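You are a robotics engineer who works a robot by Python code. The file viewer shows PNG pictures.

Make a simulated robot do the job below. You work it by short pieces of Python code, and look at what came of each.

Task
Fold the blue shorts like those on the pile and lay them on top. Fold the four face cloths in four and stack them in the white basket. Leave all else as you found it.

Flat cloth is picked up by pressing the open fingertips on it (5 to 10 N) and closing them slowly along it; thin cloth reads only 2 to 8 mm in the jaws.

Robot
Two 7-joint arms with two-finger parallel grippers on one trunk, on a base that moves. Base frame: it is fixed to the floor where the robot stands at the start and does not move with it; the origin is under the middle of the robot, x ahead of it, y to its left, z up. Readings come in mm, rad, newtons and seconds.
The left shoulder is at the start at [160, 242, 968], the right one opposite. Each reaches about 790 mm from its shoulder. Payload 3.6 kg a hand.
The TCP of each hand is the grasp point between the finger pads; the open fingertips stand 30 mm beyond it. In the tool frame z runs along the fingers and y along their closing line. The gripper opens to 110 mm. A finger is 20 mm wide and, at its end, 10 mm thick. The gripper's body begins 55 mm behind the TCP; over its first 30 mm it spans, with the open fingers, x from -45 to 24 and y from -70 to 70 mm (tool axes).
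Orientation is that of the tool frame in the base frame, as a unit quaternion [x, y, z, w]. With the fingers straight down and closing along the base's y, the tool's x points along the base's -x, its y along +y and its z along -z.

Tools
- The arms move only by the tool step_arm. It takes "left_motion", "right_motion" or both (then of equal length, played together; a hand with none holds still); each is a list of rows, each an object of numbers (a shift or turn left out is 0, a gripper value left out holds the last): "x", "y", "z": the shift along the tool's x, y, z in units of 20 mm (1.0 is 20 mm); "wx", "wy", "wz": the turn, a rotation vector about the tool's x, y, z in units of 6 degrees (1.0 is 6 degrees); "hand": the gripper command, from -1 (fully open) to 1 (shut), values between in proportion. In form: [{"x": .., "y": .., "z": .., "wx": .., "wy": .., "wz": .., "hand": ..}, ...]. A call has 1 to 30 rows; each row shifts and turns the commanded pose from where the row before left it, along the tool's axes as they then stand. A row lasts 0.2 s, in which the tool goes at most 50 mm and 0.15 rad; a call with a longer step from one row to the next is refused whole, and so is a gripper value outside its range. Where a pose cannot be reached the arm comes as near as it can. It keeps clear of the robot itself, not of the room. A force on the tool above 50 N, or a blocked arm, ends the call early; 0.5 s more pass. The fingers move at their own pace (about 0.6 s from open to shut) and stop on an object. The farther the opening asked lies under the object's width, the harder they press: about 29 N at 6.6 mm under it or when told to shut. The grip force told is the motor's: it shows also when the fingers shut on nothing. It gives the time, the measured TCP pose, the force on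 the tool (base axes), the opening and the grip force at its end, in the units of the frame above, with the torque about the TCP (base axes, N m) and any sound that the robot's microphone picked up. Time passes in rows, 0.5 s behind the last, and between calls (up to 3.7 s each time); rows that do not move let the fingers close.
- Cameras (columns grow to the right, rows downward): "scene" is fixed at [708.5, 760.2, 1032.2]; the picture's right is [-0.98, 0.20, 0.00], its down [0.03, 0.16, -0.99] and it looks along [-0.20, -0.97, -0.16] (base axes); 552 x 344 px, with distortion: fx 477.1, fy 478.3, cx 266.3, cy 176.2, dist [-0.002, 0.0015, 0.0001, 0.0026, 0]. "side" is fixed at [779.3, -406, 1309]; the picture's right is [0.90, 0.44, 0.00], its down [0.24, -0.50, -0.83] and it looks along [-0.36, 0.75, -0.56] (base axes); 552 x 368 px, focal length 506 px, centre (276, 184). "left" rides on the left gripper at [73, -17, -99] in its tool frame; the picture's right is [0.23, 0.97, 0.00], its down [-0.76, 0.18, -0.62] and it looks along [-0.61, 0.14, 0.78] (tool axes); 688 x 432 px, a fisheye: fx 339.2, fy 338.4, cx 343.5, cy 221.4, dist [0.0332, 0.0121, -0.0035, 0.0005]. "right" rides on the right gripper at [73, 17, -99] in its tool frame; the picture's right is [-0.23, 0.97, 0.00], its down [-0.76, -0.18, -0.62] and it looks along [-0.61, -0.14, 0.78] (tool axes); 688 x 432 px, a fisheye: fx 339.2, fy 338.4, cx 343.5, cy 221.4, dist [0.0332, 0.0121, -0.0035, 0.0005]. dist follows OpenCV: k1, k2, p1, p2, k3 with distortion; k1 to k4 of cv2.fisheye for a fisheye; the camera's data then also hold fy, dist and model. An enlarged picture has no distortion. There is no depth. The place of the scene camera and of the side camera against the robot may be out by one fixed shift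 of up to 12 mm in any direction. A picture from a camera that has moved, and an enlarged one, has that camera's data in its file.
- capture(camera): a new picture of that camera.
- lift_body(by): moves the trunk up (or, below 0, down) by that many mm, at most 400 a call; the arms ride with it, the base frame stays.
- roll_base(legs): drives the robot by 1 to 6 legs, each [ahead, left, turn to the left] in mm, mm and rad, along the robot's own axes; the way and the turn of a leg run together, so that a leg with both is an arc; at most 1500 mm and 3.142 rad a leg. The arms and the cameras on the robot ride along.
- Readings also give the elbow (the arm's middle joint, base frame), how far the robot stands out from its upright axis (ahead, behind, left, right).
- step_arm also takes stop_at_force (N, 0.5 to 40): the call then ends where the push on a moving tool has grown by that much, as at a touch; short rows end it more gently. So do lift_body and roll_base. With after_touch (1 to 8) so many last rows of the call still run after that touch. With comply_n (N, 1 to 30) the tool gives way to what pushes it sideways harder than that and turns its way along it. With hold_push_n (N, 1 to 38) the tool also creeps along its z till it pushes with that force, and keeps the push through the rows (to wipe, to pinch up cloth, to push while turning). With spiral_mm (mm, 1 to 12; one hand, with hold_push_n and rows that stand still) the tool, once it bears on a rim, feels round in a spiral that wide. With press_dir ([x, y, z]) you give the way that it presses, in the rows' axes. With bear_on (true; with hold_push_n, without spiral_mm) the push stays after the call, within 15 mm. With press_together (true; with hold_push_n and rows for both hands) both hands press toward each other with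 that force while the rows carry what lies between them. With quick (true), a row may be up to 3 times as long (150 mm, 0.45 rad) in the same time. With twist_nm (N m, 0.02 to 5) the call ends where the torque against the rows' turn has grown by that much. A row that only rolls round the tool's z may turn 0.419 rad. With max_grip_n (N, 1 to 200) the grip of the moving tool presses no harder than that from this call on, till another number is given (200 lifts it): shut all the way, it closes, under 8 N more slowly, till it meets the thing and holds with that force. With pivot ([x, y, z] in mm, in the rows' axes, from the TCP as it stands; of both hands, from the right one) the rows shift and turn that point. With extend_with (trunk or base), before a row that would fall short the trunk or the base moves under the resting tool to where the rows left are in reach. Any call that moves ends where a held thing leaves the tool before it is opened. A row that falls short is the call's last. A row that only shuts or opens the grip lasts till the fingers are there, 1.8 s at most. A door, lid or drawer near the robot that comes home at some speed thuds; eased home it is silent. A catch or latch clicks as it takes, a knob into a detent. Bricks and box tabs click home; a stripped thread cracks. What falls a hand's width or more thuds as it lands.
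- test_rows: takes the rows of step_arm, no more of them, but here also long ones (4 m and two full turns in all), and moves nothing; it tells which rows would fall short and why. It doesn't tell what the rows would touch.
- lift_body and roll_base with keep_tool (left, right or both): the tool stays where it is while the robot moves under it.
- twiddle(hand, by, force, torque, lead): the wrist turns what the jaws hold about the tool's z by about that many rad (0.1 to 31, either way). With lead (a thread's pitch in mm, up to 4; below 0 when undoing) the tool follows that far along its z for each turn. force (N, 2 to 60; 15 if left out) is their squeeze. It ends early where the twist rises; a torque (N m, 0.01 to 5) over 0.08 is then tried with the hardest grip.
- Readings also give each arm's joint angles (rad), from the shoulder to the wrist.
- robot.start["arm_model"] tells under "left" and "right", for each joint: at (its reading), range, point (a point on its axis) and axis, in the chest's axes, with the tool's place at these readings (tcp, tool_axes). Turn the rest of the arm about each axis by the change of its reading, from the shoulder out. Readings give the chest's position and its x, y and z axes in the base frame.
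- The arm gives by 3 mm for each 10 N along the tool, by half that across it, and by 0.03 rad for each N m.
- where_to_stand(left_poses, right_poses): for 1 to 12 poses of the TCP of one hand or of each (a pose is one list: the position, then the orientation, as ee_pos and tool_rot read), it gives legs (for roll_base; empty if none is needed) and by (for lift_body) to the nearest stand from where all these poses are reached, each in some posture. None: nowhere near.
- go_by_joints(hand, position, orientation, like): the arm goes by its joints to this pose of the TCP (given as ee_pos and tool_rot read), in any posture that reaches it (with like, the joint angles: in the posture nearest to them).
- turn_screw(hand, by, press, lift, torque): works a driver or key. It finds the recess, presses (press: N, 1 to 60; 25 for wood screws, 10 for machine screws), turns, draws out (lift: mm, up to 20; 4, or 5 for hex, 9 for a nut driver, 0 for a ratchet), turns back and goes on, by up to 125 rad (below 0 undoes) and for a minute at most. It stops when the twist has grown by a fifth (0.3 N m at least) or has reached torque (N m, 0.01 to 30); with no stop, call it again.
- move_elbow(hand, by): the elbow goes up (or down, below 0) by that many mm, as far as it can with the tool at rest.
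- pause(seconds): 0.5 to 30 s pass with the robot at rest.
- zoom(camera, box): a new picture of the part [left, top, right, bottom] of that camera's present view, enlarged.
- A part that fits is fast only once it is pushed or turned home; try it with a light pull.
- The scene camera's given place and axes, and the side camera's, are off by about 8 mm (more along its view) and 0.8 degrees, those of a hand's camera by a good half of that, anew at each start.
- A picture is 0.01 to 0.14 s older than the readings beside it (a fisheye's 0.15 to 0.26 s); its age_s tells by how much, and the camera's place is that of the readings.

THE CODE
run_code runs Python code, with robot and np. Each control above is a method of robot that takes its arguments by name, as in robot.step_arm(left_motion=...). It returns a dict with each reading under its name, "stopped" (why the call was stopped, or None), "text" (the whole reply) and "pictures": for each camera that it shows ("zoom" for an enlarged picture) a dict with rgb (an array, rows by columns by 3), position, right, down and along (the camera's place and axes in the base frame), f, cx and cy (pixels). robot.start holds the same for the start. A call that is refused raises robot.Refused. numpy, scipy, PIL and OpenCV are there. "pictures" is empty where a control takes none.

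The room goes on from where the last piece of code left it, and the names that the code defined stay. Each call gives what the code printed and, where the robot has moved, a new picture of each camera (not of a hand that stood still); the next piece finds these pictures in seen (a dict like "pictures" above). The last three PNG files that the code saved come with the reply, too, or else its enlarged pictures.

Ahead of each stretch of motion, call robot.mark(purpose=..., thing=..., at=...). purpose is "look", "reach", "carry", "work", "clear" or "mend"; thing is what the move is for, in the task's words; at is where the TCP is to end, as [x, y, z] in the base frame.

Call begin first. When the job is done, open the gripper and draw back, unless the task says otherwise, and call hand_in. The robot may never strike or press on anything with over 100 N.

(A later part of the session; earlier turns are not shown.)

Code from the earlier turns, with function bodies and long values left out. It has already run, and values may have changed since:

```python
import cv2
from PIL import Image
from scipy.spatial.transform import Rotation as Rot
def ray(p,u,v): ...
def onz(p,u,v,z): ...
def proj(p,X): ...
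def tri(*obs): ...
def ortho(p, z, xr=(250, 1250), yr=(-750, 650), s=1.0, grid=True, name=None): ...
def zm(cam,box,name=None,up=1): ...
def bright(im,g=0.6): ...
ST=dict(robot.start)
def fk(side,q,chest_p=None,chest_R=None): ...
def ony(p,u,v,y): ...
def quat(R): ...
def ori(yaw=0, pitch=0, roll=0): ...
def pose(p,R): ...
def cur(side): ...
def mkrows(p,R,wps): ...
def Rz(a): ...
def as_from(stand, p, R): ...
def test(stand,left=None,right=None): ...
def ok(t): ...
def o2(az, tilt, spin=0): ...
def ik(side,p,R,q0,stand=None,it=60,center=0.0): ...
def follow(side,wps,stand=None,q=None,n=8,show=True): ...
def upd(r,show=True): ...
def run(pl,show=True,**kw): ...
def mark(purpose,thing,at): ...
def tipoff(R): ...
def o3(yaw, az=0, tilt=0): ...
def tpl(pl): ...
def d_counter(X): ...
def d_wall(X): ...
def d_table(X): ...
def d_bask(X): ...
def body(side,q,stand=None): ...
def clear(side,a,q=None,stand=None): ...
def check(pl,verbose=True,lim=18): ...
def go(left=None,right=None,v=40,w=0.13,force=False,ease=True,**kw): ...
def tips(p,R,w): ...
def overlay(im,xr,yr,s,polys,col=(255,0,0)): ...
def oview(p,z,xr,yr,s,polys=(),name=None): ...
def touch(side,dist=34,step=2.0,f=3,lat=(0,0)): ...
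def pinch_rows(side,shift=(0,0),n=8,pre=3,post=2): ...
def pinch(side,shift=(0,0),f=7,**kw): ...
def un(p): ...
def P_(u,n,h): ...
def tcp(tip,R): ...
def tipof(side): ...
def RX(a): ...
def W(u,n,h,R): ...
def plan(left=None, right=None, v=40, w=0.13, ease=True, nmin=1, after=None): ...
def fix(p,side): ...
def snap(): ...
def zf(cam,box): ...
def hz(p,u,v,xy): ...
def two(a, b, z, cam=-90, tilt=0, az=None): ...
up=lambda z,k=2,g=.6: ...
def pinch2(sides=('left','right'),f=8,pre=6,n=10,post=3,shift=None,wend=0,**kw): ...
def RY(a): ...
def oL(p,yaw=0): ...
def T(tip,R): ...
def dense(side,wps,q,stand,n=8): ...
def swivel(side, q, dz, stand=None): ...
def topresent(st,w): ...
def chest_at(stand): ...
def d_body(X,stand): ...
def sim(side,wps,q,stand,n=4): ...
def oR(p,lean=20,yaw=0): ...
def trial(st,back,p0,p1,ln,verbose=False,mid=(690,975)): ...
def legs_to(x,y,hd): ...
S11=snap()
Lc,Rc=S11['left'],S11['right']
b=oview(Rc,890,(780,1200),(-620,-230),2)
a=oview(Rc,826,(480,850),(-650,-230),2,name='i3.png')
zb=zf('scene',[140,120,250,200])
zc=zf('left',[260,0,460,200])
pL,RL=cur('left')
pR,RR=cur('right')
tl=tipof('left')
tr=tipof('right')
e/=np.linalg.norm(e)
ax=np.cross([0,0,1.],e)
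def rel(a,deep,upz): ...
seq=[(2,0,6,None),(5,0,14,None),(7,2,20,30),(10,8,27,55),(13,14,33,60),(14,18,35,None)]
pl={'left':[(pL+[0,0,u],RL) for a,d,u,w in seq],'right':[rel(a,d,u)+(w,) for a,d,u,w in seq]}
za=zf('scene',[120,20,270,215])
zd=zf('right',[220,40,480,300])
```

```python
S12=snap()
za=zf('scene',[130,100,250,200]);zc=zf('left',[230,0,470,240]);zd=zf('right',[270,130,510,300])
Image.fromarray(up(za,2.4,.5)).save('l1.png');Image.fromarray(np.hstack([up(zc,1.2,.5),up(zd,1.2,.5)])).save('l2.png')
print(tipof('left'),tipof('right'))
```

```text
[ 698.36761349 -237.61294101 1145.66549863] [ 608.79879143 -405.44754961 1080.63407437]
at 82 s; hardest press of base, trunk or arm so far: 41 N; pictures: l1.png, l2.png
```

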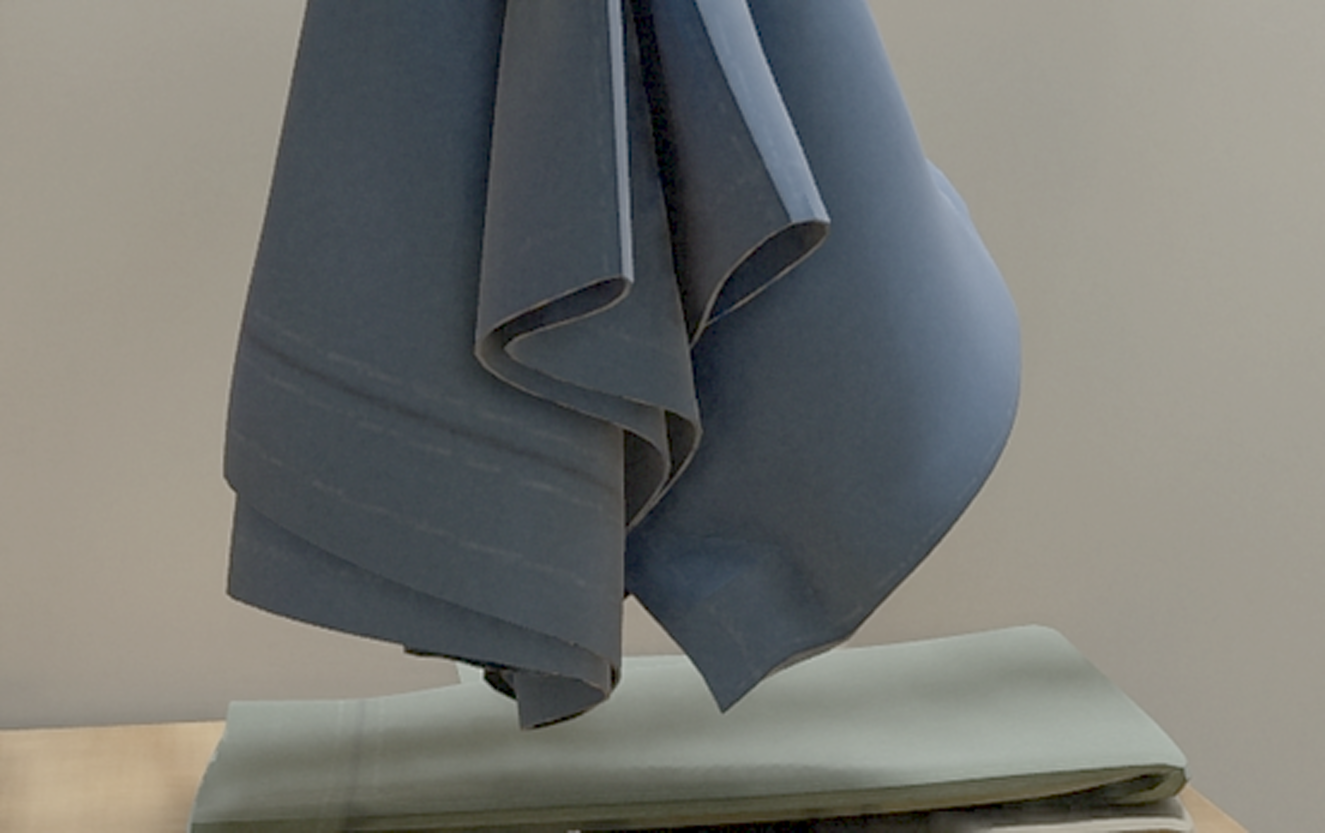

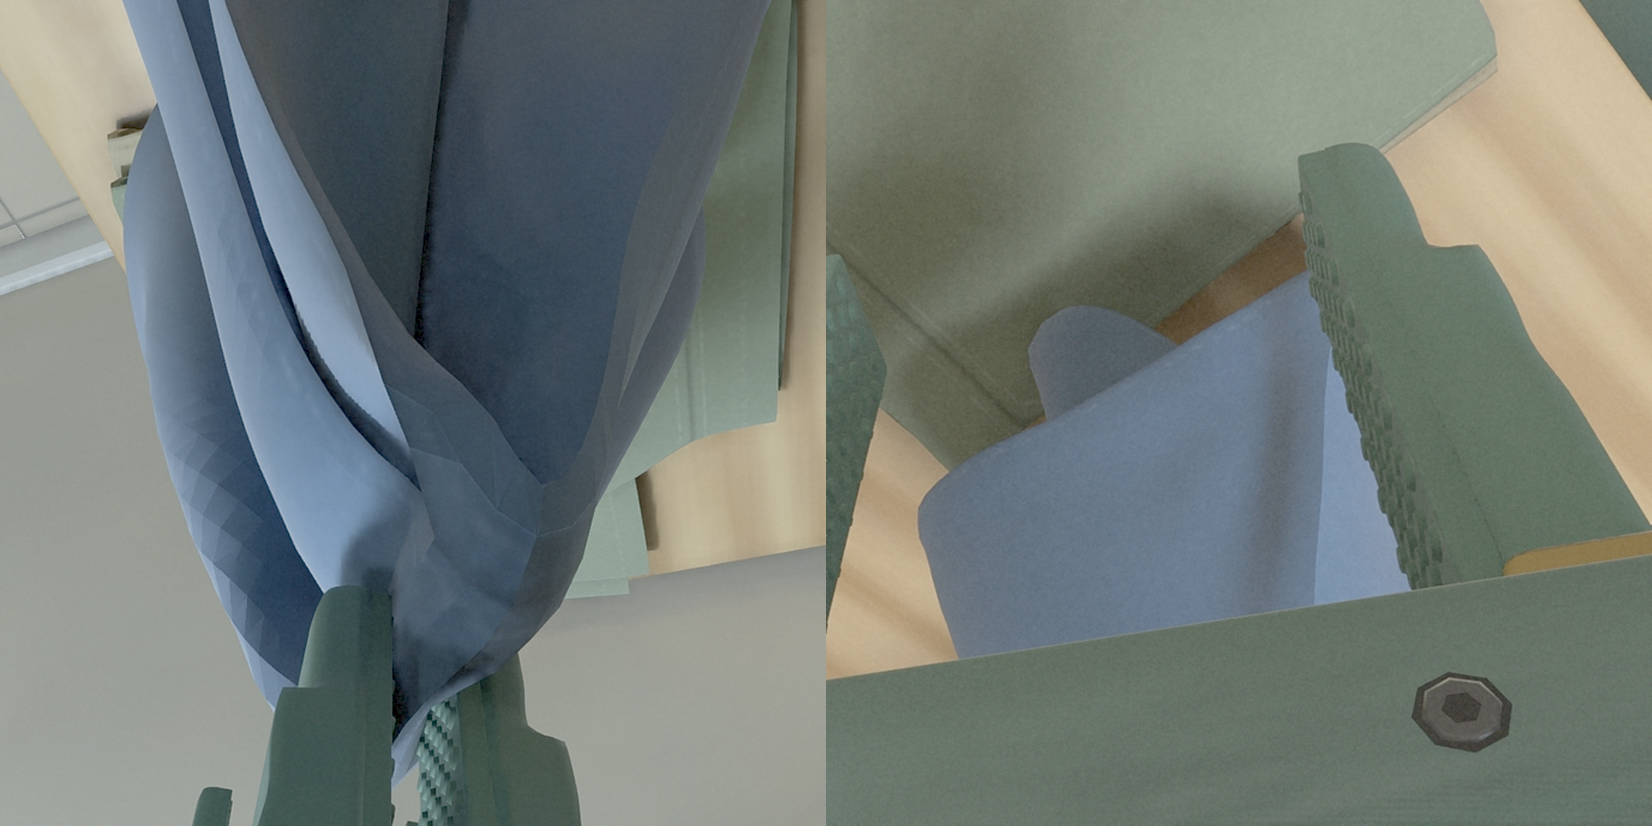

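```python
bx0,by0,bh0=ST['robot x, y, heading']
def simv(side,wps,q,stand,n=4):
    for w in wps:
        q,mw,mb,mj,err=sim(side,[w],q,stand,n)
        X,r,k,pts=body(side,q,stand)
        print('  ',side,np.round(w[0]),q.round(2),'wall %d body %d jl %.2f err %d'%(mw,mb,mj,err),'elb',pts[3].round(),'cnt %d tab %d'%((d_counter(X)-r).min(),(d_table(X)-r)[:k].min()))
    return q
for st in[(110,40,0,1275),(130,60,-15,1275)]:
    print(st)
    q=simv('left',[T([620,60,1150],o3(0,-90,10)),T([650,0,1150],o3(-60,-90,10)),T([700,-110,1140],o3(-65,-90,20))],ST['left_joint angles'],st)
    q2=simv('right',[T([560,-150,1000],o2(0,20)),T([590,-30,900],o2(90,60)),T([520,-90,1020],o2(60,35)),T([455,-110,1130],o2(0,0))],ST['right_joint angles'],st)
    st2=st[:3]+(1120,)
    q=simv('left',[T([700,30,980],o3(-65,-90,25)),T([690,160,835],o3(-65,-90,30))],q,st2)
    q2=simv('right',[T([455,30,975],o2(0,0)),T([445,160,825],o2(0,0))],q2,st2)
```

```text
(110, 40, 0, 1275)
   left [ 620.   65. 1176.] [ 1.58  0.2  -1.21  1.27  2.28 -2.17 -1.33] wall 654 body 181 jl 0.55 err 0 elb [ 455.  318. 1275.] cnt 334 tab 415
   left [ 650.    5. 1176.] [ 1.52 -0.11 -0.96  0.87  2.04 -2.32 -2.45] wall 592 body 155 jl 0.29 err 0 elb [ 451.  223. 1264.] cnt 347 tab 405
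   left [ 700. -101. 1164.] [ 1.61 -0.4  -0.84  0.33  1.71 -1.83 -3.  ] wall 527 body 127 jl 0.00 err 44 elb [ 422.  140. 1294.] cnt 356 tab 437
   right [ 551. -150. 1024.] [ 1.81  0.77 -2.06  2.08 -2.36  1.33  1.07] wall 162 body 173 jl 0.43 err 0 elb [ 384. -399. 1309.] cnt 568 tab 316
   right [590. -53. 913.] [ 1.56  0.4  -2.55  1.25 -2.31 -0.88  0.95] wall 145 body 181 jl 0.00 err 0 elb [ 436. -308. 1235.] cnt 552 tab 144
   right [ 513. -103. 1041.] [ 2.08  0.81 -2.44  2.2  -2.03  0.45  0.35] wall 149 body 160 jl 0.00 err 0 elb [ 357. -415. 1359.] cnt 572 tab 317
   right [ 455. -110. 1156.] [ 2.4   0.59 -2.22  2.17 -1.45  1.33  0.88] wall 157 body 117 jl 0.20 err 0 elb [ 347. -355. 1456.] cnt 587 tab 457
   left [ 700.   41. 1004.] [ 1.48  0.11 -0.78  1.27  2.04 -2.23 -2.52] wall 557 body 145 jl 0.20 err 0 elb [ 515.  296. 1037.] cnt 150 tab 178
   left [690. 173. 858.] [ 1.03  0.38 -0.55  1.45  1.88 -2.09 -2.94] wall 696 body 186 jl 0.06 err 0 elb [441. 383. 928.] cnt 13 tab 69
   right [ 455.   30. 1001.] [ 2.49  0.19 -1.91  2.12 -1.39  1.3   1.31] wall 227 body 55 jl 0.32 err 0 elb [ 457. -235. 1307.] cnt 390 tab 302
   right [445. 160. 851.] [ 2.16 -0.33 -2.07  1.72 -1.55  1.1   1.56] wall 363 body 44 jl 0.07 err 0 elb [ 485.  -76. 1204.] cnt 229 tab 153
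(130, 60, -15, 1275)
   left [ 620.   65. 1176.] [ 1.58  0.59 -1.24  1.67  2.34 -2.12 -1.06] wall 617 body 207 jl 0.52 err 0 elb [ 529.  358. 1275.] cnt 324 tab 415
   left [ 650.    5. 1176.] [ 1.45  0.31 -1.02  1.38  2.26 -2.37 -2.05] wall 592 body 196 jl 0.49 err 0 elb [ 536.  275. 1243.] cnt 325 tab 383
   left [ 700. -101. 1164.] [ 1.46 -0.07 -0.77  0.78  1.77 -2.09 -2.61] wall 506 body 169 jl 0.33 err 0 elb [ 512.  163. 1248.] cnt 350 tab 388
   right [ 551. -150. 1024.] [ 1.76  0.51 -1.98  1.91 -2.27  1.27  0.91] wall 186 body 170 jl 0.58 err 0 elb [ 341. -379. 1305.] cnt 568 tab 316
   right [590. -53. 913.] [ 1.09  0.29 -1.54  0.96 -1.07  1.17 -2.02] wall 168 body 178 jl 0.56 err 0 elb [ 342. -311. 1123.] cnt 552 tab 144
   right [ 513. -103. 1041.] [ 1.78  0.67 -2.04  2.03 -1.81  0.67 -0.13] wall 150 body 165 jl 0.48 err 0 elb [ 304. -417. 1306.] cnt 572 tab 317
   right [ 455. -110. 1156.] [ 2.18  0.44 -1.96  2.02 -1.58  1.49  0.71] wall 161 body 119 jl 0.39 err 0 elb [ 317. -352. 1423.] cnt 587 tab 457
   left [ 700.   41. 1004.] [ 1.33  0.49 -0.68  1.71  2.18 -2.3  -2.2 ] wall 529 body 180 jl 0.49 err 0 elb [ 580.  325. 1009.] cnt 113 tab 149
   left [690. 173. 858.] [ 0.68  0.66 -0.23  1.84  1.95 -2.12 -2.75] wall 696 body 217 jl 0.25 err 0 elb [469. 412. 903.] cnt -17 tab 43
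   right [ 455.   30. 1001.] [ 2.31  0.02 -1.71  1.99 -1.57  1.51  1.16] wall 209 body 21 jl 0.42 err 0 elb [ 437. -249. 1265.] cnt 390 tab 302
   right [445. 160. 851.] [ 1.65 -0.4  -1.72  1.59 -2.26  1.78  1.19] wall 344 body 8 jl 0.00 err 0 elb [ 467. -127. 1071.] cnt 229 tab 153
at 82 s; hardest press of base, trunk or arm so far: 41 N; pictures: none, as the robot has not moved
```

```python
mark('mend','blue shorts',[640,25,1175])
r=upd(robot.roll_base(legs=legs_to(115,-20,-8)),False)
print(ST['robot x, y, heading'],tipof('left'),tipof('right'))
r=go(left=[T([630,0,1150],o3(15,-90,10)),T([640,25,1150],o3(-60,-90,10))],right=[T([590,-230,1060],o2(0,15))+(70,),T([570,-185,1000],o2(78,42))+(80,)],w=.11)
```

```text
[115.0, -16.4, -0.133] [ 621.53841026  -35.01118077 1145.97482074] [ 625.75191838 -225.18092348 1080.03863975]
left clear {} elbow end [ 498.  279. 1232.] zmin 1232.0 q [ 1.46  0.41 -0.97  1.5   2.36 -2.46 -2.1 ] ikerr 0 
right clear {'arm-wall': 54} elbow end [ 327. -507. 1236.] zmin 1236.0 q [ 1.51  0.85 -1.74  1.76 -1.4   0.87 -1.08] ikerr 0 
29 rows: every row is in reach
left [ 638.8   30.2 1174.4] F [-0.2, 0.4, -3.1] w 6.7 g 30.0 elb [ 497.  280. 1231.] q [ 1.45  0.42 -0.97  1.51  2.37 -2.46 -2.09]
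right [ 565.8 -201.9 1019. ] F [-0.3, 0.3, 0.0] w 79.5 g 0.1 elb [ 325. -508. 1234.] q [ 1.5   0.85 -1.72  1.76 -1.42  0.87 -1.07]
base [115.2, -16.2, -0.133] chest [143.4, -22.6, 1274.0] t 91.4
  > left joints allow a turn about the tool's z of: [1.222, -5.934]
  > right joints allow a turn about the tool's z of: [4.712, -1.92]
  > hardest press of base, trunk or arm so far: 41 N
  > stops so far: 1
at 92 s; hardest press of base, trunk or arm so far: 41 N; pictures: scene, right, left, side
```

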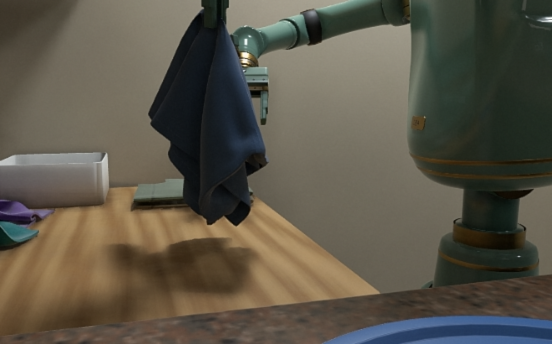

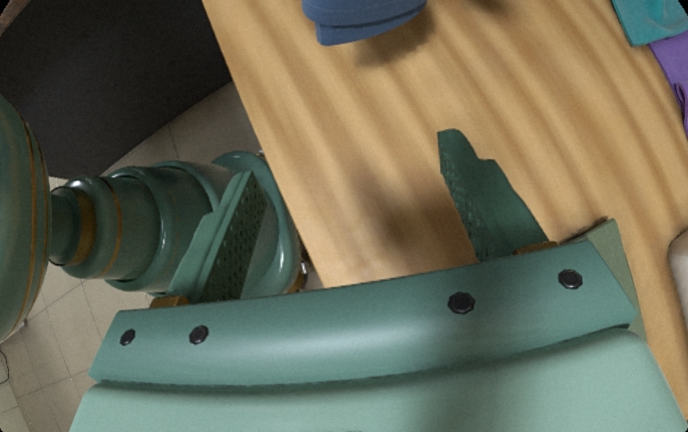

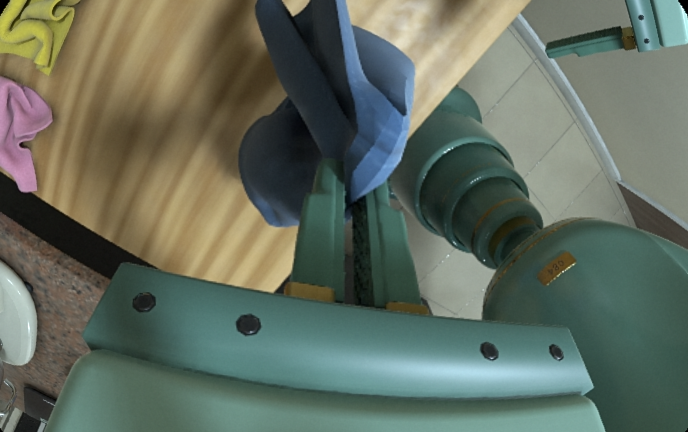

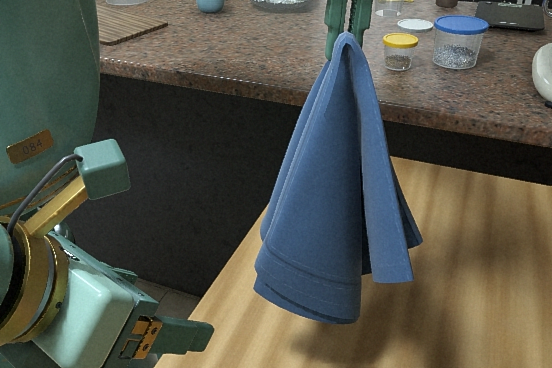

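```python
S13=snap()
za=zf('side',[230,190,430,335]);zb=zf('right',[280,0,450,90]);zc=zf('scene',[170,120,290,235])
Image.fromarray(np.vstack([up(za,2,.6),up(zc,2,.5)])).save('m1.png');Image.fromarray(up(zb,1.5,.6)).save('m2.png')
print(za['rgb'].shape,zb['rgb'].shape)
```

```text
(368, 552, 3) (688, 688, 3)
at 94 s; hardest press of base, trunk or arm so far: 41 N; pictures: m1.png, m2.png
```

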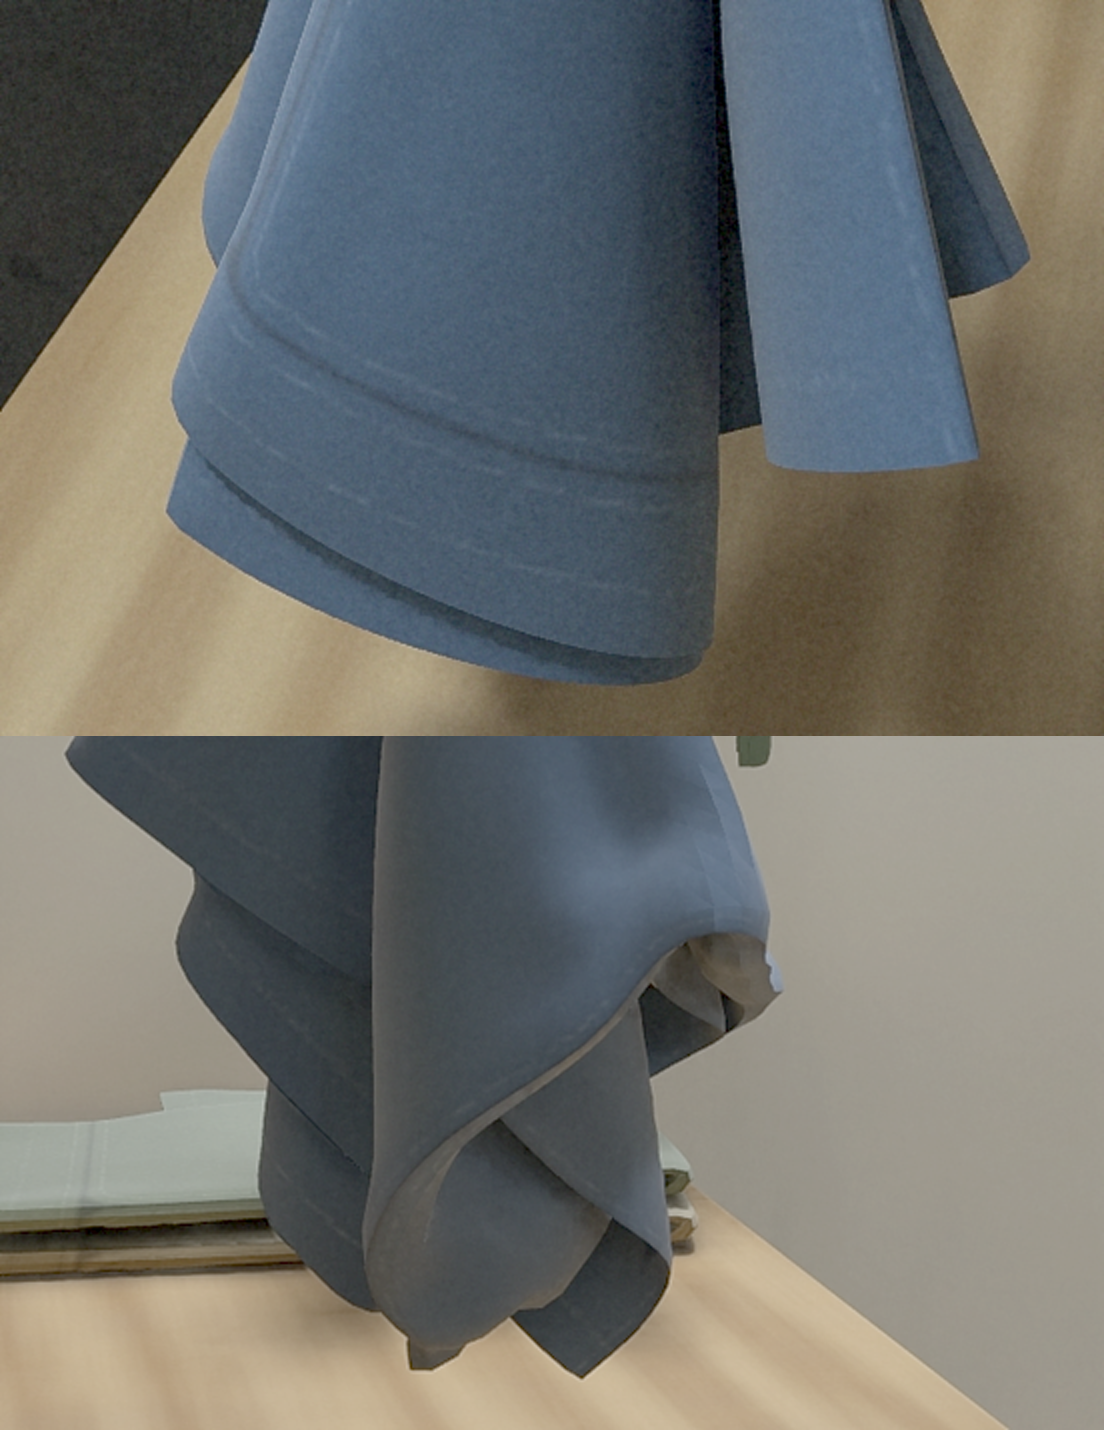

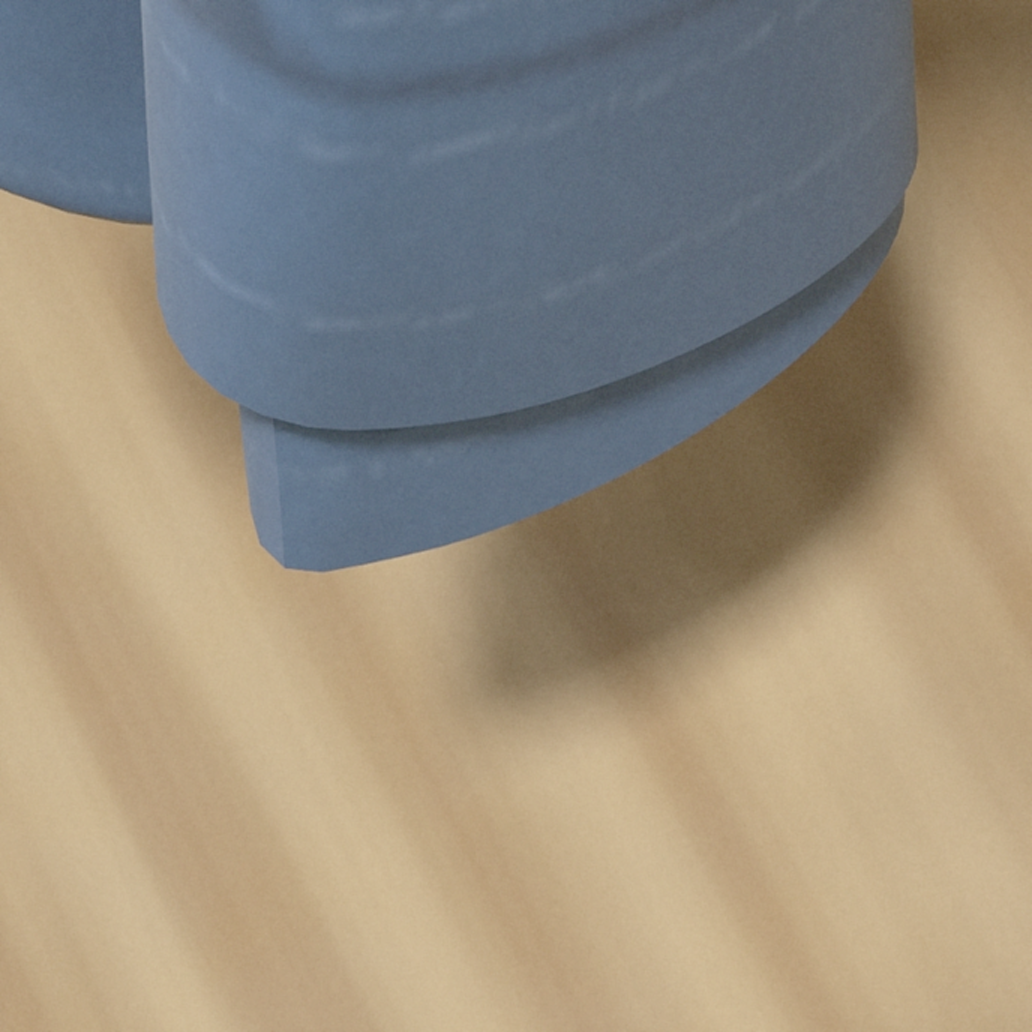

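```python
def curve(pa,A,pb,B):
    # points of curve A (in picture pa) matched to polyline B (in pb) by closest rays
    B=np.array(B,float);tt=np.linspace(0,len(B)-1,200);Bi=np.stack([np.interp(tt,range(len(B)),B[:,k]) for k in(0,1)],1);out=[]
    for a in A:
        c=[tri((pa,*a),(pb,*b)) for b in Bi];out.append(min(c,key=lambda x:x[1][0]))
    return out
print('inner seam end',tri((za,170/2,515/2),(zb,272/1.5,558/1.5)))
print('outer seam end',tri((za,175/2,412/2),(zb,195/1.5,375/1.5)))
print('band/seam',tri((za,228/2,290/2),(zb,250/1.5,50/1.5)))
for c in curve(za,np.array([(260,565),(400,635),(550,680),(690,668)])/2,zb,np.array([(285,568),(400,560),(520,523),(650,463),(760,390),(850,305),(902,225)])/1.5): print(c)
print('left finger tips seen vs told', proj(S13['side'],[tipof('left')]),proj(S13['side'],[cur('right')[0]+cur('right')[1]@[0,45,30],cur('right')[0]+cur('right')[1]@[0,-45,30]]))
```

```text
inner seam end (array([586.6, -57.3, 902.3]), [3.7, 3.7])
outer seam end (array([585.5, -50.8, 929.2]), [5.4, 5.4])
band/seam (array([601.7, -58.7, 975.3]), [4.7, 4.7])
(array([603.6, -51.2, 885.6]), [0.9, 0.9])
(array([633.8, -44. , 869.5]), [0.0, 0.0])
(array([668.5, -42.1, 870.4]), [0.0, 0.0])
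(array([695.9, -31.3, 876.3]), [0.4, 0.4])
left finger tips seen vs told [[343.64751321  54.91642352]] [[205.20361235 326.48211188]
 [131.05777094 276.32734859]]
at 94 s; hardest press of base, trunk or arm so far: 41 N; pictures: none, as the robot has not moved
```

```python
Rg=o2(14,58);g=np.array([626,-40,927.])
pre=g-Rg[:,2]*75
pl=plan(right=[T([545,-130,985],o2(45,52))+(70,),T(pre,Rg)+(66,)])
pl2=plan(right=[T(g,Rg)],v=18,after=pl)
assert check(pl2)
mark('mend','blue shorts',tcp(g,Rg))
r=run(pl)
S14=snap();im=bright(S14['right']['rgb'],.7).copy()
for P in(g,[587,-55,895],[586,-52,918],[598,-47,945]):
    u,v=proj(S14['right'],P)[0];cv2.circle(im,(int(u),int(v)),3,(255,0,0),1)
Image.fromarray(cv2.resize(im,None,fx=1.6,fy=1.6)).save('n1.png')
```

```text
right clear {'arm-wall': 48} elbow end [ 432. -192. 1321.] zmin 1091.0 q [ 1.9  -0.31 -2.57  1.66 -2.86  1.06  2.13] ikerr 242 
16 rows: right hand would fall short: row 6, 7, 8, 9, 10, 14 (row 6: joint 5 at its end (1 is at the shoulder); short by 6.0 mm and 0.052 rad; another posture of the arm reaches the last pose; with extend_with the robot looks for a place from which the rows are in reach)
Traceback (most recent call last):
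  File "code56", line 6, in <module>
    assert check(pl2)
           ~~~~~^^^^^
AssertionError
at 94 s; hardest press of base, trunk or arm so far: 41 N; pictures: scene, side
```

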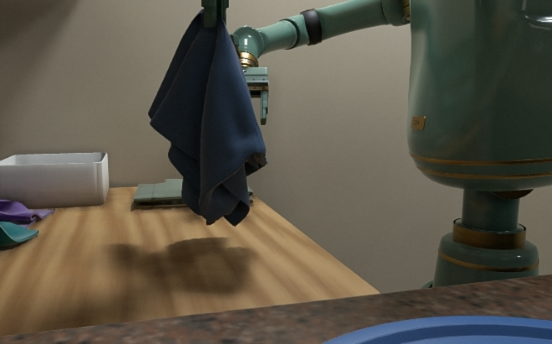

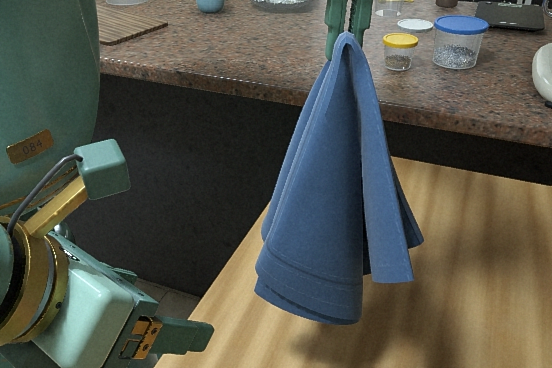

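```python
tl=tipof('left');pL,RL=cur('left')
for turn,az,tilt in((0,30,58),(20,40,58),(30,50,58),(40,55,55),(45,60,55)):
    g2=tl+Rz(turn)@(g-tl);Rg=o2(az,tilt)
    print(turn,az,tilt,g2.round())
    q=simv('right',[T(g2-Rg[:,2]*75,Rg),T(g2,Rg),T([540,-120,1020],o2(az*.6,30)),T([474,-160,1130],o2(3,0)),T([474,-30,960],o2(20,5)),T([474,100,825],o2(3,0))],ST['right_joint angles'],None)
print(test(None,left=[T([660,-160,1130],o3(-65,-90,25)),T([660,-30,960],o3(-65,-90,30)),T([660,100,835],o3(-65,-90,30))]))
q=simv('left',[T([660,-160,1130],o3(-65,-90,25)),T([660,-30,960],o3(-65,-90,30)),T([660,100,835],o3(-65,-90,30))],ST['left_joint angles'],None)
```

```text
0 30 58 [626. -40. 927.]
   right [552. -83. 981.] [ 0.25  0.51 -0.61  2.04 -2.86  1.06 -0.14] wall 59 body 105 jl 0.00 err 124 elb [ 183. -411. 1000.] cnt 596 tab 187
   right [607. -51. 941.] [ 0.42  0.34 -0.76  1.71 -2.86  0.88 -0.14] wall 172 body 94 jl 0.00 err 92 elb [ 239. -364.  996.] cnt 543 tab 146
   right [ 528. -124. 1043.] [ 1.64  0.53 -1.79  2.17 -2.65  1.46  0.92] wall 107 body 103 jl 0.00 err 36 elb [ 394. -434. 1264.] cnt 562 tab 325
   right [ 474. -160. 1156.] [ 1.91  0.54 -1.62  2.03 -1.93  1.88  0.7 ] wall 126 body 106 jl 0.35 err 0 elb [ 384. -435. 1345.] cnt 633 tab 457
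   right [472. -31. 986.] [ 1.58  0.13 -1.82  1.84 -2.26  1.57  0.82] wall 150 body 105 jl 0.48 err 0 elb [ 438. -317. 1244.] cnt 444 tab 286
   right [474. 100. 851.] [ 1.2  -0.37 -1.89  1.02 -2.3   1.47  0.9 ] wall 277 body 70 jl 0.03 err 0 elb [ 396. -160. 1142.] cnt 293 tab 151
20 40 58 [649. -40. 927.]
   right [584. -95. 981.] [ 0.59  0.49 -0.92  1.93 -2.86  0.95 -0.03] wall 62 body 121 jl 0.00 err 6 elb [ 268. -411. 1032.] cnt 549 tab 215
   right [632. -55. 941.] [ 0.66  0.3  -0.98  1.62 -2.86  0.82 -0.04] wall 171 body 111 jl 0.00 err 2 elb [ 300. -358. 1026.] cnt 501 tab 175
   right [ 528. -125. 1043.] [ 1.62  0.57 -1.77  2.17 -2.61  1.4   0.8 ] wall 118 body 109 jl 0.00 err 23 elb [ 387. -444. 1257.] cnt 566 tab 325
   right [ 474. -160. 1156.] [ 1.9   0.54 -1.61  2.03 -1.94  1.9   0.69] wall 120 body 110 jl 0.35 err 0 elb [ 384. -435. 1342.] cnt 633 tab 457
   right [472. -31. 986.] [ 1.57  0.13 -1.81  1.84 -2.27  1.59  0.81] wall 150 body 105 jl 0.48 err 0 elb [ 438. -318. 1241.] cnt 444 tab 286
   right [474. 100. 851.] [ 1.19 -0.37 -1.88  1.02 -2.31  1.48  0.9 ] wall 277 body 69 jl 0.03 err 0 elb [ 395. -160. 1141.] cnt 293 tab 151
30 50 58 [661. -38. 927.]
   right [ 606. -103.  981.] [ 1.15  0.65 -1.55  1.8  -2.55  0.48  0.34] wall 65 body 183 jl 0.32 err 0 elb [ 341. -459. 1144.] cnt 565 tab 215
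   right [646. -55. 941.] [ 1.13  0.42 -1.58  1.49 -2.49  0.39  0.31] wall 120 body 172 jl 0.32 err 0 elb [ 373. -397. 1125.] cnt 513 tab 175
   right [ 529. -126. 1043.] [ 1.42  0.61 -1.55  2.16 -2.64  1.49  0.52] wall 109 body 116 jl 0.16 err 0 elb [ 373. -454. 1211.] cnt 570 tab 325
   right [ 474. -160. 1156.] [ 1.74  0.53 -1.42  2.03 -2.14  2.11  0.61] wall 113 body 114 jl 0.35 err 0 elb [ 393. -434. 1302.] cnt 633 tab 455
   right [472. -31. 986.] [ 1.43  0.15 -1.66  1.84 -2.46  1.79  0.68] wall 150 body 105 jl 0.40 err 0 elb [ 430. -324. 1200.] cnt 444 tab 286
   right [474. 100. 851.] [ 1.08 -0.34 -1.72  1.02 -2.54  1.62  0.8 ] wall 271 body 62 jl 0.06 err 0 elb [ 383. -164. 1117.] cnt 293 tab 151
40 55 55 [671. -33. 927.]
   right [ 624. -101.  985.] [ 1.34  0.59 -1.72  1.69 -2.14  0.38  0.1 ] wall 68 body 197 jl 0.72 err 0 elb [ 369. -448. 1184.] cnt 569 tab 226
   right [659. -50. 942.] [ 1.3   0.36 -1.77  1.38 -2.01  0.28  0.02] wall 129 body 184 jl 0.73 err 0 elb [ 399. -383. 1162.] cnt 514 tab 183
   right [ 529. -127. 1043.] [ 1.54  0.62 -1.68  2.15 -2.55  1.35  0.57] wall 105 body 120 jl 0.29 err 0 elb [ 376. -457. 1239.] cnt 572 tab 325
   right [ 474. -160. 1156.] [ 1.85  0.54 -1.54  2.03 -2.01  1.97  0.67] wall 110 body 117 jl 0.35 err 0 elb [ 387. -436. 1329.] cnt 633 tab 457
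   right [472. -31. 986.] [ 1.52  0.14 -1.76  1.84 -2.33  1.65  0.77] wall 149 body 105 jl 0.48 err 0 elb [ 436. -320. 1227.] cnt 444 tab 286
   right [474. 100. 851.] [ 1.16 -0.36 -1.82  1.02 -2.39  1.53  0.87] wall 274 body 67 jl 0.04 err 0 elb [ 392. -162. 1132.] cnt 293 tab 151
45 60 55 [676. -30. 927.]
   right [ 635. -101.  985.] [ 1.36  0.57 -1.74  1.59 -1.66  0.36 -0.4 ] wall 70 body 206 jl 0.78 err 0 elb [ 376. -441. 1189.] cnt 577 tab 226
   right [666. -48. 942.] [ 1.26  0.34 -1.69  1.29 -1.55  0.36 -0.57] wall 136 body 184 jl 0.74 err 0 elb [ 398. -376. 1153.] cnt 518 tab 183
   right [ 529. -128. 1043.] [ 1.67  0.62 -1.82  2.15 -2.45  1.19  0.62] wall 106 body 124 jl 0.37 err 0 elb [ 379. -456. 1270.] cnt 575 tab 325
   right [ 474. -160. 1156.] [ 1.98  0.54 -1.69  2.03 -1.86  1.81  0.72] wall 112 body 119 jl 0.36 err 0 elb [ 380. -433. 1360.] cnt 633 tab 457
   right [472. -31. 986.] [ 1.64  0.11 -1.87  1.84 -2.19  1.5   0.86] wall 152 body 105 jl 0.48 err 0 elb [ 440. -313. 1259.] cnt 444 tab 286
   right [474. 100. 851.] [ 1.24 -0.38 -1.95  1.02 -2.21  1.42  0.93] wall 281 body 71 jl 0.02 err 0 elb [ 399. -157. 1151.] cnt 293 tab 151
left hand would fall short: row 3 (row 3: joint 7 at its end (1 is at the shoulder); short by 134.0 mm and 0.0 rad; another posture of the arm reaches the last pose; with extend_with the robot looks for a place from which the rows are in reach)
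   left [ 660. -149. 1154.] [ 1.34 -0.11 -0.69  1.06  1.76 -2.17 -2.52] wall 473 body 153 jl 0.29 err 0 elb [ 484.  123. 1199.] cnt 373 tab 339
   left [660. -17. 983.] [ 0.84  0.21 -0.55  1.37  1.6  -1.96 -2.91] wall 508 body 157 jl 0.09 err 0 elb [ 429.  233. 1066.] cnt 212 tab 209
   left [660. 113. 858.] [ 0.44  0.4  -0.27  1.42  1.55 -2.01 -3.  ] wall 647 body 138 jl 0.00 err 142 elb [ 335.  310. 1010.] cnt 110 tab 129
at 94 s; hardest press of base, trunk or arm so far: 41 N; pictures: scene, side
```

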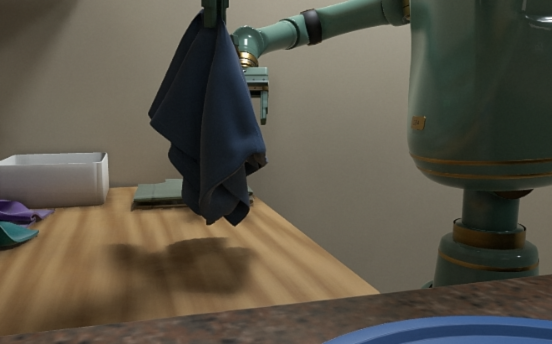

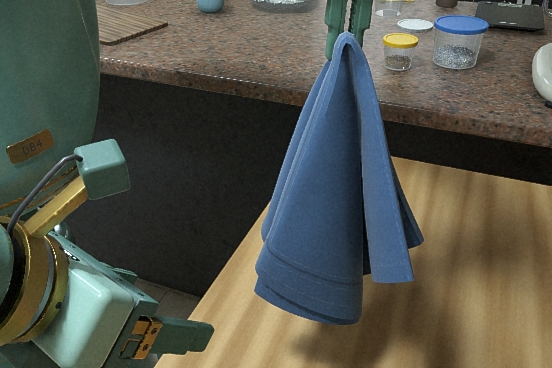

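```python
g2=tl+Rz(45)@(g-tl);Rg=o2(60,54)
mark('mend','blue shorts',tcp(g2,Rg))
r=go(left=[T(tl,Rz(45)@RL)],right=[T(g2-Rg[:,2]*85,Rg)+(66,)],w=.09)
S14=snap()
def marks(p,pts,k=1.6,name=None,g=.7):
    im=cv2.resize(bright(p['rgb'],g),None,fx=k,fy=k,interpolation=cv2.INTER_CUBIC)
    for P in pts:
        u,v=(proj(p,P)[0]+.5)*k-.5;cv2.circle(im,(int(round(u)),int(round(v))),4,(255,0,0),1)
    if name: Image.fromarray(im).save(name)
    return im
PP=[tl+Rz(45)@(np.array(P)-tl) for P in(g,[587,-55,895],[586,-52,918],[598,-47,945])]
marks(S14['right'],PP,name='n1.png');marks(S14['side'],PP,2,name='n2.png');print(np.round(PP))
```

```text
left clear {} elbow end [ 496.  295. 1256.] zmin 1231.0 q [ 1.55  0.48 -1.14  1.61  2.23 -2.26 -1.38] ikerr 0 
right clear {'arm-wall': 61} elbow end [ 374. -447. 1195.] zmin 1195.0 q [ 1.39  0.59 -1.74  1.62 -1.69  0.39 -0.37] ikerr 0 
10 rows: every row is in reach
left [ 635.8   28.6 1174.6] F [-0.2, 0.1, -3.3] w 6.4 g 29.6 elb [ 496.  296. 1260.] q [ 1.56  0.48 -1.16  1.61  2.23 -2.24 -1.39]
right [ 630.8 -107.4  992.2] F [-0.1, 0.0, -0.2] w 65.5 g 0.0 elb [ 374. -447. 1197.] q [ 1.39  0.59 -1.74  1.62 -1.66  0.39 -0.39]
base [115.2, -16.2, -0.133] chest [143.5, -22.6, 1274.4] t 96.6
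  > left joints allow a turn about the tool's z of: [1.92, -5.236]
  > right joints allow a turn about the tool's z of: [4.189, -2.618]
  > hardest press of base, trunk or arm so far: 41 N
  > stops so far: 1
[[676. -30. 927.]
 [659. -68. 895.]
 [656. -67. 918.]
 [661. -55. 945.]]
at 97 s; hardest press of base, trunk or arm so far: 41 N; pictures: scene, right, left, side, n1.png, n2.png
```

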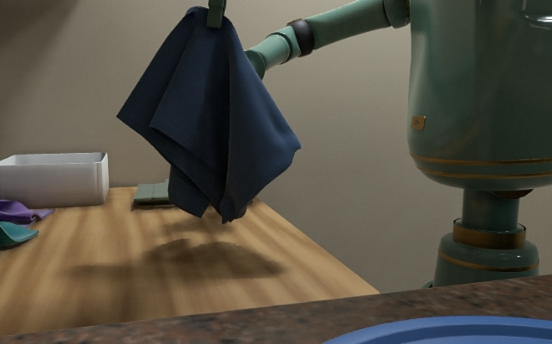

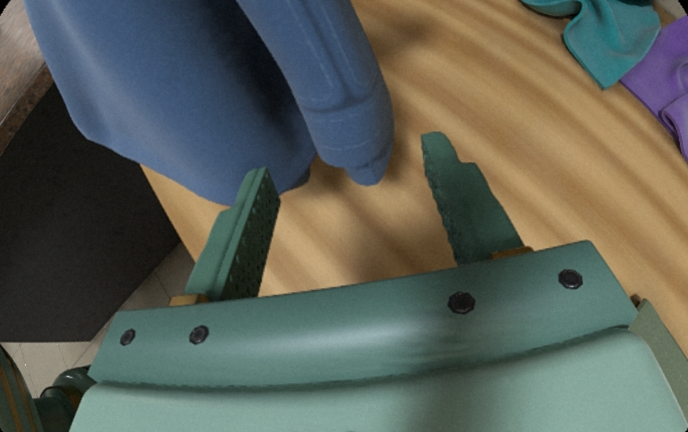

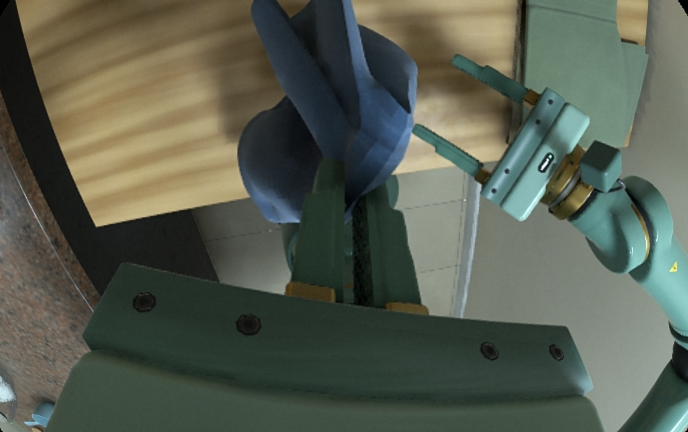

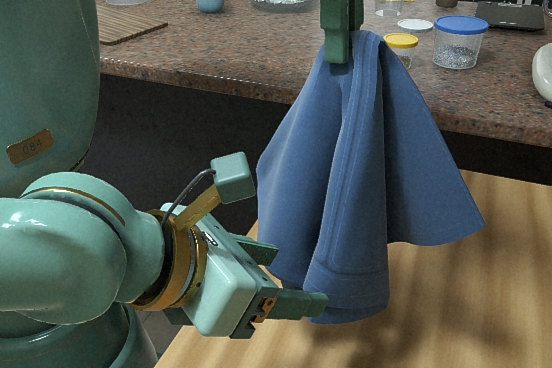

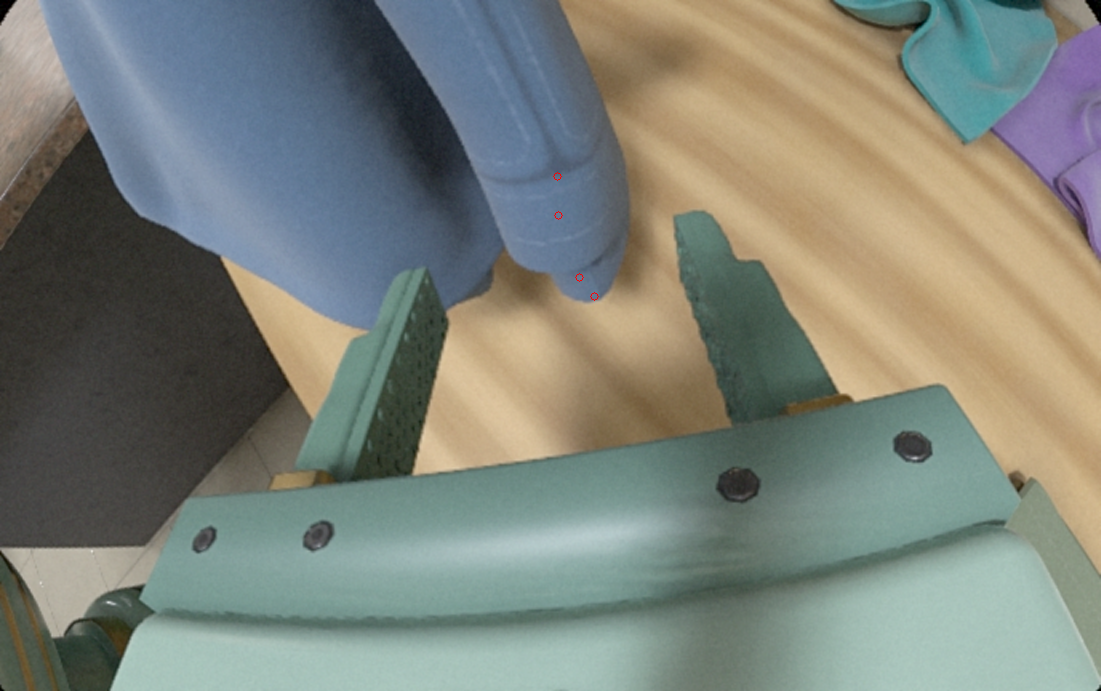

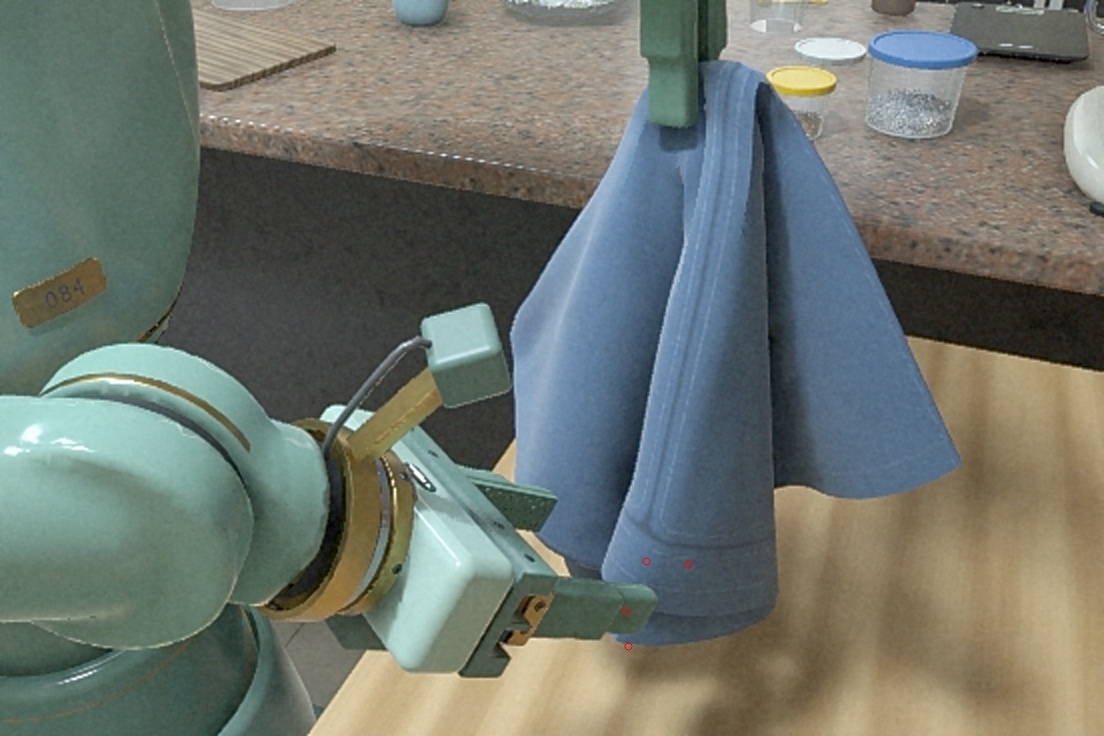

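```python
pl=plan(right=[T(g2+Rg[:,2]*5+[0,0,2],Rg)],v=22)
e_=pl['right'][-1]
pl['right']+=[(e_[0],e_[1],40),(e_[0],e_[1],15),(e_[0],e_[1],0),(e_[0],e_[1],0)]
assert check(pl)
r=run(pl)
```

```text
right clear {} elbow end [ 401. -371. 1156.] zmin 1156.0 q [ 1.27  0.32 -1.7   1.27 -1.56  0.37 -0.55] ikerr 0 
10 rows: every row is in reach
left [ 635.4   28.7 1174.3] F [-0.4, 0.0, -3.9] w 6.4 g 28.9 elb [ 496.  297. 1259.] q [ 1.56  0.48 -1.16  1.62  2.23 -2.24 -1.39]
right [668.2 -44.8 941.2] F [0.0, 0.3, 0.5] w 6.2 g 21.0 elb [ 402. -371. 1157.] q [ 1.28  0.32 -1.71  1.28 -1.6   0.36 -0.51]
base [115.2, -16.2, -0.133] chest [143.4, -22.5, 1274.4] t 103.0
  > right joints allow a turn about the tool's z of: [3.491, -2.443]
  > hardest press of base, trunk or arm so far: 41 N
  > stops so far: 1
at 103 s; hardest press of base, trunk or arm so far: 41 N; pictures: scene, right, side
```

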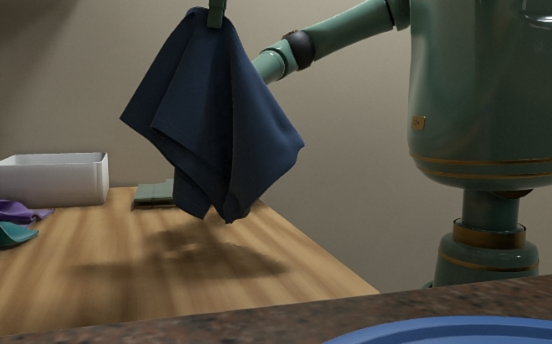

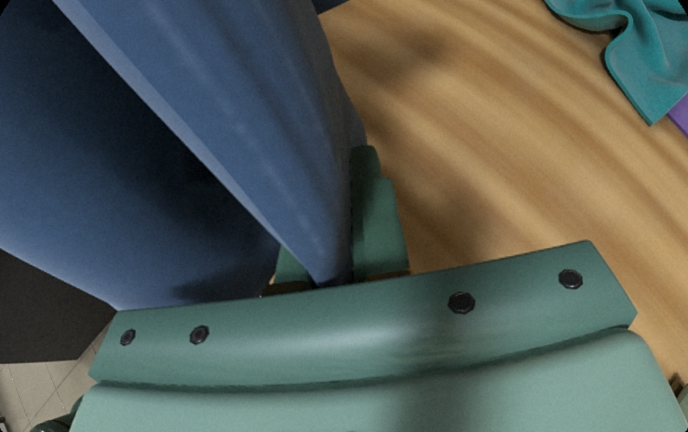

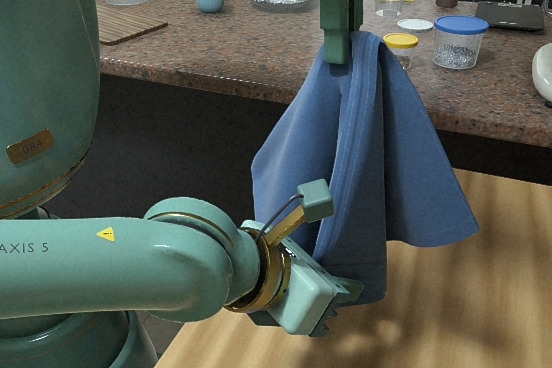

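```python
Lp=[np.array([652,-15,1150.]),np.array([672,-80,1148.]),np.array([692,-140,1140.])]
rel_=[[-85,-72,-185],[-180,-48,-105],[-216,-13,0]]
l=[T(Lp[0],o3(-25,-90,12)),T(Lp[1],o3(-35,-90,18)),T(Lp[2],o3(-45,-90,25))]
rr=[T(Lp[0]+rel_[0],o2(42,36)),T(Lp[1]+rel_[1],o2(20,15)),T(Lp[2]+rel_[2],o2(3,0))]
mark('mend','blue shorts',rr[-1][0])
r=go(left=l,right=rr,v=30,w=.1)
```

```text
left clear {} elbow end [ 496.  140. 1236.] zmin 1234.0 q [ 1.47 -0.04 -0.84  0.89  1.87 -2.01 -2.34] ikerr 0 
right clear {} elbow end [ 388. -428. 1345.] zmin 1175.0 q [ 1.91  0.52 -1.58  2.01 -1.94  1.93  0.68] ikerr 0 
15 rows: every row is in reach
left [ 689.3 -130.6 1164.6] F [-10.7, 1.0, 0.8] w 6.4 g 29.1 elb [ 495.  139. 1236.] q [ 1.46 -0.04 -0.83  0.9   1.87 -2.03 -2.33]
right [ 479.2 -153.2 1166.7] F [10.1, -0.4, -3.5] w 6.2 g 21.2 elb [ 388. -428. 1345.] q [ 1.9   0.52 -1.58  1.99 -1.94  1.93  0.67]
base [115.2, -16.2, -0.133] chest [143.2, -22.7, 1274.8] t 107.1
  > left joints allow a turn about the tool's z of: [0.698, -5.76]
  > right joints allow a turn about the tool's z of: [2.793, -3.665]
  > hardest press of base, trunk or arm so far: 41 N
  > stops so far: 1
at 107 s; hardest press of base, trunk or arm so far: 41 N; pictures: scene, right, left, side
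```

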